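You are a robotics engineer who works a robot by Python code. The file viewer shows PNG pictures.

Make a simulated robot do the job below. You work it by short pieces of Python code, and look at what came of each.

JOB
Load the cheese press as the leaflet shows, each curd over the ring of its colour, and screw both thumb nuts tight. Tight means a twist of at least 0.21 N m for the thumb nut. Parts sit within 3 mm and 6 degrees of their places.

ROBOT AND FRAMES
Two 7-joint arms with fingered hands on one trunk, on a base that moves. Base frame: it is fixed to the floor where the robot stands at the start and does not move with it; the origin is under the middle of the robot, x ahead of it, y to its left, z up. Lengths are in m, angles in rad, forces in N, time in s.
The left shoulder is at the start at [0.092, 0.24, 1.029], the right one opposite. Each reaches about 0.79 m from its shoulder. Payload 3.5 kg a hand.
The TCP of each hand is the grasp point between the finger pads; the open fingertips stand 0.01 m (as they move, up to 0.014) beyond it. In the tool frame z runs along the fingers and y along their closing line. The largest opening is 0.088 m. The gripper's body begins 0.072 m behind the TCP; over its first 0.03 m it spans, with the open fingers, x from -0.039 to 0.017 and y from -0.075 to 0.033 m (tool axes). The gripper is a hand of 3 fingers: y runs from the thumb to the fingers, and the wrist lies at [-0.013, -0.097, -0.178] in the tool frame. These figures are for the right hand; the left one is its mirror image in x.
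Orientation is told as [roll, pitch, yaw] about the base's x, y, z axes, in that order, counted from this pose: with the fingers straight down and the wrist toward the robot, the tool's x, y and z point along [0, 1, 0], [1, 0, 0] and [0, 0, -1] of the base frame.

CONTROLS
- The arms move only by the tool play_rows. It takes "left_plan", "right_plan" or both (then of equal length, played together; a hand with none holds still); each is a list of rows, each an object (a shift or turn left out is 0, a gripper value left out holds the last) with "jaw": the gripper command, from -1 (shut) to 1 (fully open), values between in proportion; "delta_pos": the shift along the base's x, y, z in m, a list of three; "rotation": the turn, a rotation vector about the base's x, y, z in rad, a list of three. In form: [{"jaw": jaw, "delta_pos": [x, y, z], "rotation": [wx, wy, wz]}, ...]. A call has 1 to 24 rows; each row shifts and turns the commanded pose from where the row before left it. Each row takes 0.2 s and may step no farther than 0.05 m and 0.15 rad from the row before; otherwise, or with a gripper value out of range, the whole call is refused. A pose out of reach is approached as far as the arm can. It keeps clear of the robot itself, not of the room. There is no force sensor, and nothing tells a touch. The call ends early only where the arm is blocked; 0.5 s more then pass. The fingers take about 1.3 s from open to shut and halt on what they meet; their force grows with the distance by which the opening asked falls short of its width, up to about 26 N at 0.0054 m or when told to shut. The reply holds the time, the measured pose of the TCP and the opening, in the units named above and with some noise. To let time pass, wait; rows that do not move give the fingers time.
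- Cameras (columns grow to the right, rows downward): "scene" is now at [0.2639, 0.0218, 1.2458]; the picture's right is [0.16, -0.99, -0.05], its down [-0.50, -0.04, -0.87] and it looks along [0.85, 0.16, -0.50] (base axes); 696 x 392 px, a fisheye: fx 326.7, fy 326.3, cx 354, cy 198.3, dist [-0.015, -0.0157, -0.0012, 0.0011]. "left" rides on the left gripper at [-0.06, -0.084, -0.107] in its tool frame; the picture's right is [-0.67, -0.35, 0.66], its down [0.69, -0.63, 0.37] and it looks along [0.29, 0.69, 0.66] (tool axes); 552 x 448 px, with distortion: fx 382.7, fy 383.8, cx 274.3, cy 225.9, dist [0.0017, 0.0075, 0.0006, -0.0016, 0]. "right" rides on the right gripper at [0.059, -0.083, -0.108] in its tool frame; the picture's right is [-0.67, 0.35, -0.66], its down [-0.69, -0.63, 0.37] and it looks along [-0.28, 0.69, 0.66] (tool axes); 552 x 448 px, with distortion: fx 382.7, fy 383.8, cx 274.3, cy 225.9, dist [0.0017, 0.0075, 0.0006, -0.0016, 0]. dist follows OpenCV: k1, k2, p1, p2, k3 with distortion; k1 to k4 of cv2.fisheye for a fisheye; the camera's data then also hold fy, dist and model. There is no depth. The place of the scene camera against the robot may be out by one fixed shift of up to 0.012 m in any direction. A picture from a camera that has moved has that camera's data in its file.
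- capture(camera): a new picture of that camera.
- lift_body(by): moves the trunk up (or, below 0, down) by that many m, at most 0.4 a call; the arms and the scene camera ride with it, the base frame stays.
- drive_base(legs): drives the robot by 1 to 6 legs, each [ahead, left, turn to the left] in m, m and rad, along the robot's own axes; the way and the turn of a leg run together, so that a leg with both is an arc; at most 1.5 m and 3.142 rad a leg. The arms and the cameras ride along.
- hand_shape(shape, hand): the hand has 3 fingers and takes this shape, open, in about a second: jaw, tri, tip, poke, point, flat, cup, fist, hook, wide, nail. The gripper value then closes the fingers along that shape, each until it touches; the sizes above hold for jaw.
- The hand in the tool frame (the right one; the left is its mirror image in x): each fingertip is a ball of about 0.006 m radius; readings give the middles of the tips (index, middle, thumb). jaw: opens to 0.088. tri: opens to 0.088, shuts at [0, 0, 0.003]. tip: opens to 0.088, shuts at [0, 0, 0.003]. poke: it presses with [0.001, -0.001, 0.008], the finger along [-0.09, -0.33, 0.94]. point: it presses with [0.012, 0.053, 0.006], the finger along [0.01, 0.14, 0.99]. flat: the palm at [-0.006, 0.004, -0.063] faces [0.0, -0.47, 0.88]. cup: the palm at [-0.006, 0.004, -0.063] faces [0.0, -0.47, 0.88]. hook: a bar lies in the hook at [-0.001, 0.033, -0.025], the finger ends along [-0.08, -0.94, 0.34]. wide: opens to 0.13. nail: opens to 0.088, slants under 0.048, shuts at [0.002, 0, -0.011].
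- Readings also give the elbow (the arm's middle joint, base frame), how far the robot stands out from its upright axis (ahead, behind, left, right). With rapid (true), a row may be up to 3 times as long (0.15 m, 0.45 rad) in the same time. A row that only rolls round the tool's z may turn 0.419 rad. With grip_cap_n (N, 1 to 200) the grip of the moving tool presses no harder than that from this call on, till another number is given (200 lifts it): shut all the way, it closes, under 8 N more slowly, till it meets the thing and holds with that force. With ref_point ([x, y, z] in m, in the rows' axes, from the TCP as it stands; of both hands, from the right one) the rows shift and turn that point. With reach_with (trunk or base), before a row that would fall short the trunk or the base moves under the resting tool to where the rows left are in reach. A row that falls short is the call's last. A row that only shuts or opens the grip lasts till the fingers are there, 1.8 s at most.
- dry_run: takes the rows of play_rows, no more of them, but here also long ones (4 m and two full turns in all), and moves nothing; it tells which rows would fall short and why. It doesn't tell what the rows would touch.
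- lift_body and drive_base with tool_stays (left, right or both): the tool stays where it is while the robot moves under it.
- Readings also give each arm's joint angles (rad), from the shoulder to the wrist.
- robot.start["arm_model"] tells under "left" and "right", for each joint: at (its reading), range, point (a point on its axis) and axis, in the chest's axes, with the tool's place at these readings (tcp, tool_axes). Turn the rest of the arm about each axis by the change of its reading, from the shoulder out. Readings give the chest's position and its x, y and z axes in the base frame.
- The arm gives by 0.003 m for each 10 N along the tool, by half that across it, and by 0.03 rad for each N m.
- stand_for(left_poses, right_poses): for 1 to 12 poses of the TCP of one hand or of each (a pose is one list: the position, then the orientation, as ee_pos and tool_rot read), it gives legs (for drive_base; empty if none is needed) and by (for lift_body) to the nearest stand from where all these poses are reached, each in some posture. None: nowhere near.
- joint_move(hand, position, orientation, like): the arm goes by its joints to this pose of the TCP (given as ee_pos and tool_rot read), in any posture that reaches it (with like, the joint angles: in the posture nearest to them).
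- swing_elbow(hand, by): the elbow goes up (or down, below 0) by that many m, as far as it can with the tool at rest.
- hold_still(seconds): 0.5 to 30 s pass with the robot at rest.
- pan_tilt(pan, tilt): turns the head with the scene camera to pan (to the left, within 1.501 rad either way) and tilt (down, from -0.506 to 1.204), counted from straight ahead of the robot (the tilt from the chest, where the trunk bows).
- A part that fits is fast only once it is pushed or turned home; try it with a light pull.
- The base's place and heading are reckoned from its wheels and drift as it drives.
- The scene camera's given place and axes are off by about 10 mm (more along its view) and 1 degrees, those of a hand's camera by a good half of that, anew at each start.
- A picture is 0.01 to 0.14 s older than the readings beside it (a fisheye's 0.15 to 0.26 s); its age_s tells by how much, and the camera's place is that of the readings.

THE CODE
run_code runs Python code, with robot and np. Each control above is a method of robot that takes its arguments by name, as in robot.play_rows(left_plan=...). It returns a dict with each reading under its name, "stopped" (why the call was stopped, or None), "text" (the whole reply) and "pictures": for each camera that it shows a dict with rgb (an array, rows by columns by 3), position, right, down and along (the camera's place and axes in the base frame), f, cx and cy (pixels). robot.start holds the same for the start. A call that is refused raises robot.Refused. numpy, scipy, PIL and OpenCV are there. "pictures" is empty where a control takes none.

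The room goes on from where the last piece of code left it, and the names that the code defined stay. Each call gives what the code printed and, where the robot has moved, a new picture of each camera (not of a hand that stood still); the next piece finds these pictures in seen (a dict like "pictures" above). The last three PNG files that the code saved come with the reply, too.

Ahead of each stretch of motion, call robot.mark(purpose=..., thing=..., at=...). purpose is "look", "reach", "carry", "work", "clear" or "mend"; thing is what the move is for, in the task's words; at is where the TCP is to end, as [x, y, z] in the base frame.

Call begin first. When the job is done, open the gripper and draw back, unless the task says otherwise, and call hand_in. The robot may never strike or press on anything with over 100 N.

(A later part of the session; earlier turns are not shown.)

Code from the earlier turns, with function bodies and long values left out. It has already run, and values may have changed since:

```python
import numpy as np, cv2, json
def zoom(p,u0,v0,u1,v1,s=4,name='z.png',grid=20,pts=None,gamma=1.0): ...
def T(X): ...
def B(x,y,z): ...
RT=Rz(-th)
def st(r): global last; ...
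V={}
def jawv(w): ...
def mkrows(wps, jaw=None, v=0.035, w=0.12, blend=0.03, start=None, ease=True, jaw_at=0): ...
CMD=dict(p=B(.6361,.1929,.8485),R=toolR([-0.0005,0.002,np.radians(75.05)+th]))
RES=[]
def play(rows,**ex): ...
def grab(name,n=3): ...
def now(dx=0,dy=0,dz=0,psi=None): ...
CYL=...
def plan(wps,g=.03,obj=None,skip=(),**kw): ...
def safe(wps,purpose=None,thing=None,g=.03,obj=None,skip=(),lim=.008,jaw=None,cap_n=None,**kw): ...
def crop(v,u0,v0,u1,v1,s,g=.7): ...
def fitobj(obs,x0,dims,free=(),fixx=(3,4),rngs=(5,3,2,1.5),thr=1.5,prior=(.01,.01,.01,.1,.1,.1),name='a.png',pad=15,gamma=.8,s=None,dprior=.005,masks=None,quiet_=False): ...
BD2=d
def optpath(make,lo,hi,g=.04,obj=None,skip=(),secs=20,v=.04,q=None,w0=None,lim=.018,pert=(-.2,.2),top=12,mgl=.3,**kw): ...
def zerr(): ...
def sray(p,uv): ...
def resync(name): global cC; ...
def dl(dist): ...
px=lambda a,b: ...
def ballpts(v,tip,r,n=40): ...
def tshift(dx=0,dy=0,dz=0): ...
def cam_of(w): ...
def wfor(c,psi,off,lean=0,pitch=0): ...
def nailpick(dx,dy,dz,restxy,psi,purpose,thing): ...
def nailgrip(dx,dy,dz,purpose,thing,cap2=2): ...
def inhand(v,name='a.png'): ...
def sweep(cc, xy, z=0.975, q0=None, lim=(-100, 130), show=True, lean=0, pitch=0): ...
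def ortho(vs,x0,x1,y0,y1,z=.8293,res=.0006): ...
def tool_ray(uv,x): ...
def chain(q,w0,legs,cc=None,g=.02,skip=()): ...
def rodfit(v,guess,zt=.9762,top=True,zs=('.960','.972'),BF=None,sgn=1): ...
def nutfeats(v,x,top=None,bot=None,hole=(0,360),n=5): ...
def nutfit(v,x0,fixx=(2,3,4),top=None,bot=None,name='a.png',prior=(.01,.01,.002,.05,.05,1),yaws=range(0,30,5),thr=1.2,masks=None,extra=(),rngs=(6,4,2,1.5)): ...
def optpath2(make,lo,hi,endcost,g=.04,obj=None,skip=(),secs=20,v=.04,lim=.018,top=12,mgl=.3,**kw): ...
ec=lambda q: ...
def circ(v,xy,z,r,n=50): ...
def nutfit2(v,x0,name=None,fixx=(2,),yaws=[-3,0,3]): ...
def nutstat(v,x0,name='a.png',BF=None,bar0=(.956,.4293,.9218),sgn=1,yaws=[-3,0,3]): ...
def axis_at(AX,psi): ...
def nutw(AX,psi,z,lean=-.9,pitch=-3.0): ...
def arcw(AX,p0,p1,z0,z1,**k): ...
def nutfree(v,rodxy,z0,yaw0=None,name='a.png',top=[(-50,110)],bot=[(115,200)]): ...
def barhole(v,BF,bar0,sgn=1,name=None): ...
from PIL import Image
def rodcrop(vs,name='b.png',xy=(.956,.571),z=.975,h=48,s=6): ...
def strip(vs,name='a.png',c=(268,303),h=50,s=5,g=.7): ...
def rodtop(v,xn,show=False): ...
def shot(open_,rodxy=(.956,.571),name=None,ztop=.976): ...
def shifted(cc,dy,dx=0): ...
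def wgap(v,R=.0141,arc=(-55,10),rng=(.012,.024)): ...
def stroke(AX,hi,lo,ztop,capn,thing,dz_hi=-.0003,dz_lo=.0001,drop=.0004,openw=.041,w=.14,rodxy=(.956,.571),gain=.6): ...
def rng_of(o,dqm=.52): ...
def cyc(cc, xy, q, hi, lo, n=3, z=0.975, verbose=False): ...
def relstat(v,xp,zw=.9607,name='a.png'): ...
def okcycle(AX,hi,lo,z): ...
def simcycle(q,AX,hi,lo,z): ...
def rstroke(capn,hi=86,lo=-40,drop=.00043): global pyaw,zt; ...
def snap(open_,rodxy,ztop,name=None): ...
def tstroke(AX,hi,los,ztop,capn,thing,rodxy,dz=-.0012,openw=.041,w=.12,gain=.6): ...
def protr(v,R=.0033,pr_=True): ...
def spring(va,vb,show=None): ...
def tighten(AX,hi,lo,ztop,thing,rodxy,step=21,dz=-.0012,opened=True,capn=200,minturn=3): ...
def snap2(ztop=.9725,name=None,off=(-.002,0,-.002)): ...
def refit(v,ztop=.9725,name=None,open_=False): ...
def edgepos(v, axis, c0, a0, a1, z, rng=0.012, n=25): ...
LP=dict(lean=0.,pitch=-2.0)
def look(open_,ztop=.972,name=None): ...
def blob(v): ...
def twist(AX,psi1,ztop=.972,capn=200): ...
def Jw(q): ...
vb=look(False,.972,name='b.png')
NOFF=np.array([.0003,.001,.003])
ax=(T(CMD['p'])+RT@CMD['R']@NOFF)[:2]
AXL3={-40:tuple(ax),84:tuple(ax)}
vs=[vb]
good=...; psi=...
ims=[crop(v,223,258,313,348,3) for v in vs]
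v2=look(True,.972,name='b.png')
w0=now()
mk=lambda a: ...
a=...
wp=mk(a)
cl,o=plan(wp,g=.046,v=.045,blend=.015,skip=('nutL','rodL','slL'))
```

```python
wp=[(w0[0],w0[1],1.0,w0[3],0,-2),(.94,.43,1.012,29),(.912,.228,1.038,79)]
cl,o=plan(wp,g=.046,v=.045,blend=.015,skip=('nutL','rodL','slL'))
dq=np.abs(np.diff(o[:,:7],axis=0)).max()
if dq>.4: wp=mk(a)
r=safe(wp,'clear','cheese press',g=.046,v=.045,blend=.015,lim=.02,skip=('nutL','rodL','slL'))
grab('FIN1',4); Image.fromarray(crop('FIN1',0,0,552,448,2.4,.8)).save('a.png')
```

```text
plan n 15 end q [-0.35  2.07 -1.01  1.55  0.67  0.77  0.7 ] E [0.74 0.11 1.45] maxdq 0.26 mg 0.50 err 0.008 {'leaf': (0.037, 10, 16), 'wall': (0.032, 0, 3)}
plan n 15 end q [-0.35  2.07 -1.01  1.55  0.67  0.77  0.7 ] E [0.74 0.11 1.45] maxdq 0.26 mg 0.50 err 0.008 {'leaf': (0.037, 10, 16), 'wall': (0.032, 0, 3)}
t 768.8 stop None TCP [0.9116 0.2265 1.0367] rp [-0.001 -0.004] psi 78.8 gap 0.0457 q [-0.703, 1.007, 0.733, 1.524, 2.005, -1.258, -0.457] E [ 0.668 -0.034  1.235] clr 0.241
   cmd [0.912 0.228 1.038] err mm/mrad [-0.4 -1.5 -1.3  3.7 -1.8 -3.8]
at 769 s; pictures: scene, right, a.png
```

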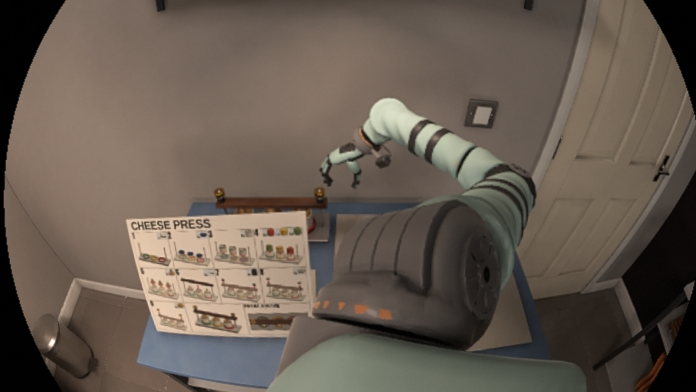

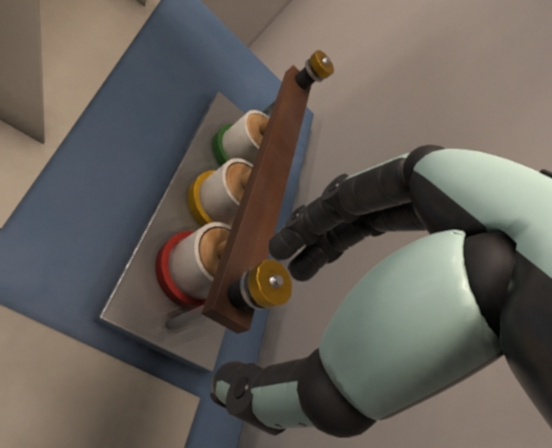

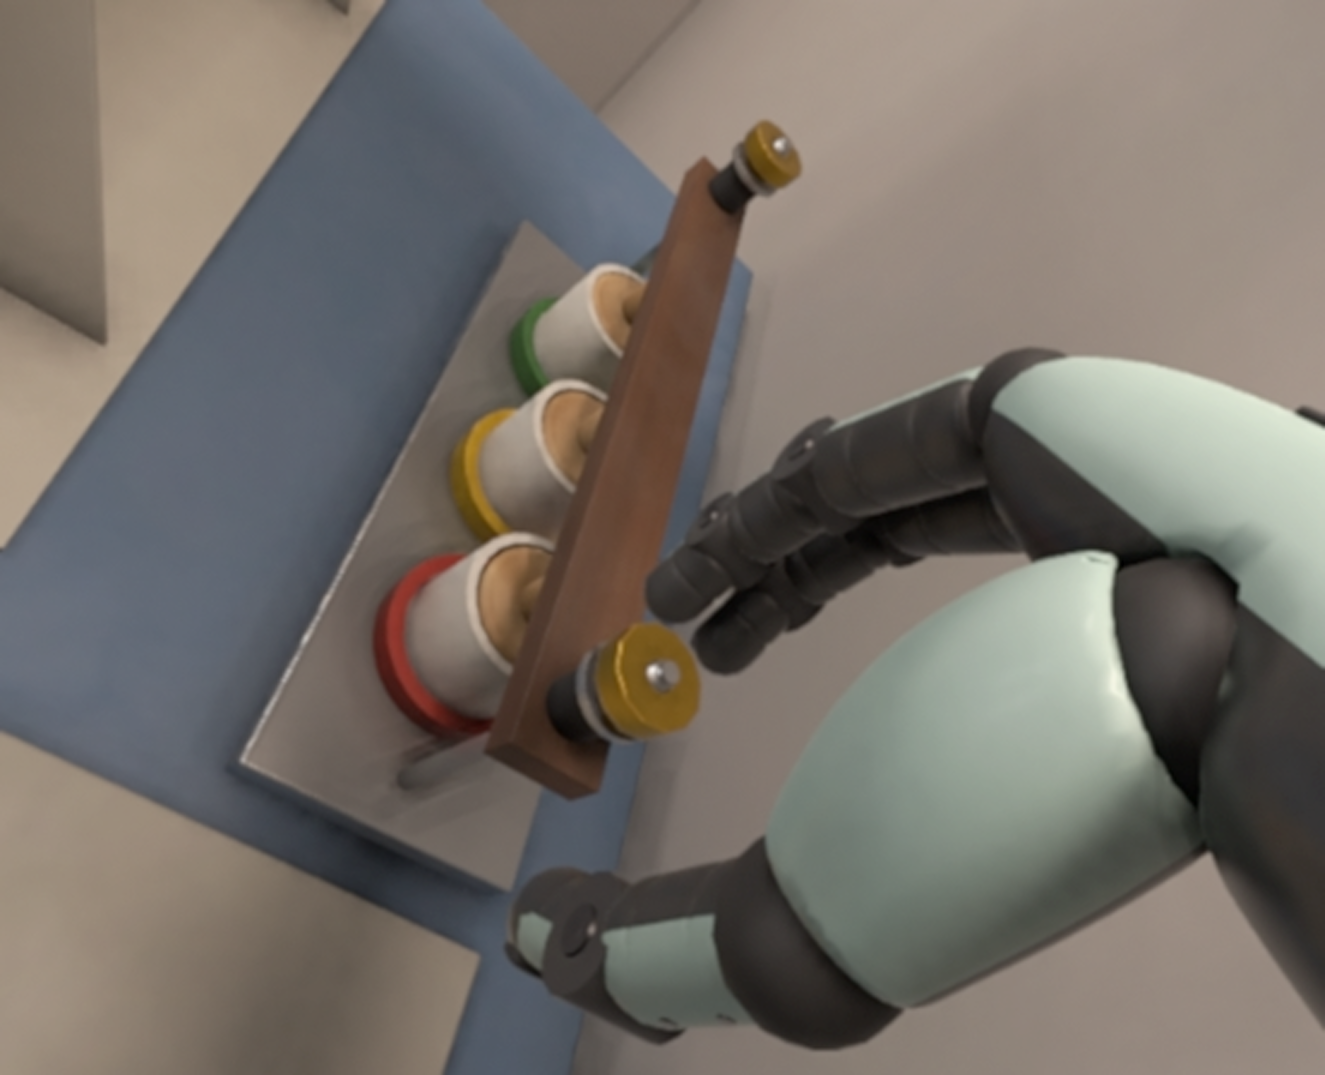

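```python
v='FIN1'; V[v]['contact']=True
BF7=[('l',('w',-.02,'hb'),('w',.11,'hb'),30),('l',('-w',-.155,'hb'),('-w',.15,'hb'),40),('l',('-w',-.155,0),('-w',.10,0),40),('l',('-w+.002','-L','hb'),('w-.002','-L','hb'),10),('l',('-w+.002','-L',0),('w-.004','-L',0),10),('l',('-w+.002','L','hb'),('-.006','L','hb'),5)]
xb,dd=fitobj([(v,BF7)],[.957,.425,.9225,0,0,.005],BD2,fixx=(4,),rngs=(5,4,3,2,1.5),name='a.png',prior=(.01,.01,.002,.02,.1,.01))
print({n:np.round(CYL[n],4) for n in('mG','mY','mR')})
pts=[]
for n in ('mG','mY','mR'):
    dy=CYL[n][1]-np.mean([CYL[k][1] for k in('mG','mY','mR')]); c=xb[:2]+dy*np.array([-np.sin(xb[5]),np.cos(xb[5])])
    xm,dm=fitobj([(v,[('o',(0,0,0),'R',[(100,250)],40)])],[*c,CYL[n][2],0,0,0],{'R':CYL[n][3]},fixx=(2,3,4,5),free=('R',),rngs=(4,3,2,1.5),name=None,quiet_=True)
    print(n,'rim centre off the bar line (mm)',np.round((xm[:2]-c)*1e3,1),'R %.4f'%dm['R']); pts+=circ(v,xm[:2],CYL[n][2],dm['R'])
zoom(V[v],140,90,310,340,s=5,name='b.png',gamma=.7,pts=pts)
print(last['left_finger_gap'],last['right_finger_gap'])
```

```text
fit [0.9572 0.4255 0.9194 0.0019 0.     0.0094] {} sd mm [0.29 0.45 0.54 2.26 1.12]
    [(30, 30, 0.03, 0.07), (30, 40, -0.18, 0.18), (37, 40, 0.13, 0.18), (9, 10, 0.02, 0.07), (10, 10, 0.03, 0.04), (5, 5, 0.01, 0.03)]
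{'mG': array([0.957, 0.512, 0.891, 0.029]), 'mY': array([0.957, 0.427, 0.891, 0.029]), 'mR': array([0.9565, 0.3422, 0.891 , 0.029 ])}
mG rim centre off the bar line (mm) [-1.4 -2.1] R 0.0267
mY rim centre off the bar line (mm) [-2.4 -1.1] R 0.0262
mR rim centre off the bar line (mm) [-1.9  0.4] R 0.0256
0.0876 0.0457
at 769 s; pictures: a.png, b.png
```

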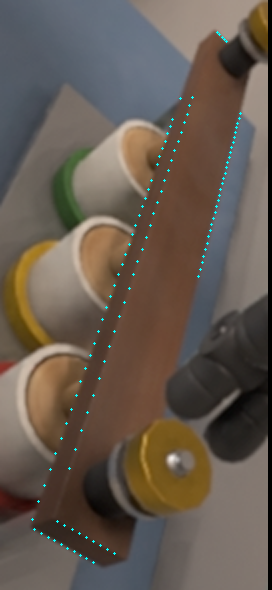

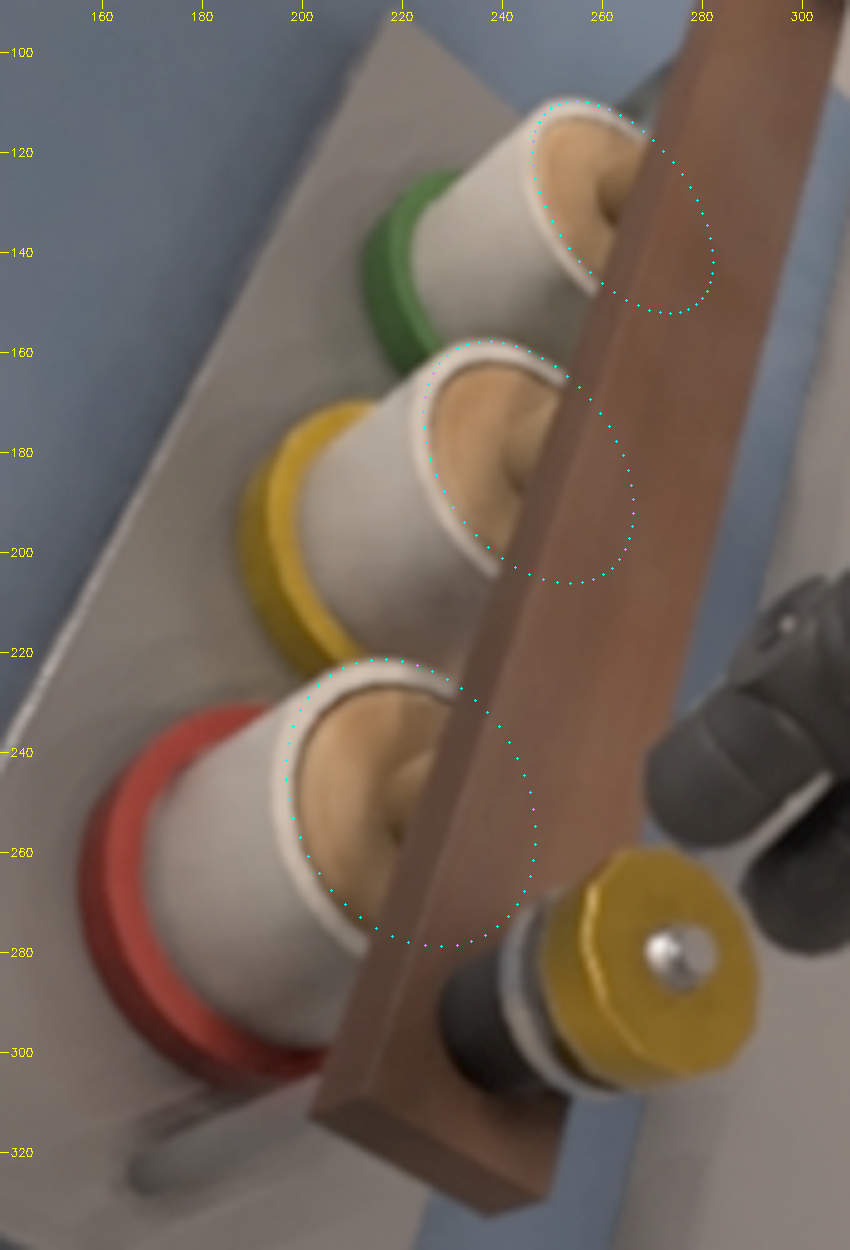

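Request:
hand_in()

```text
Handed in.
```

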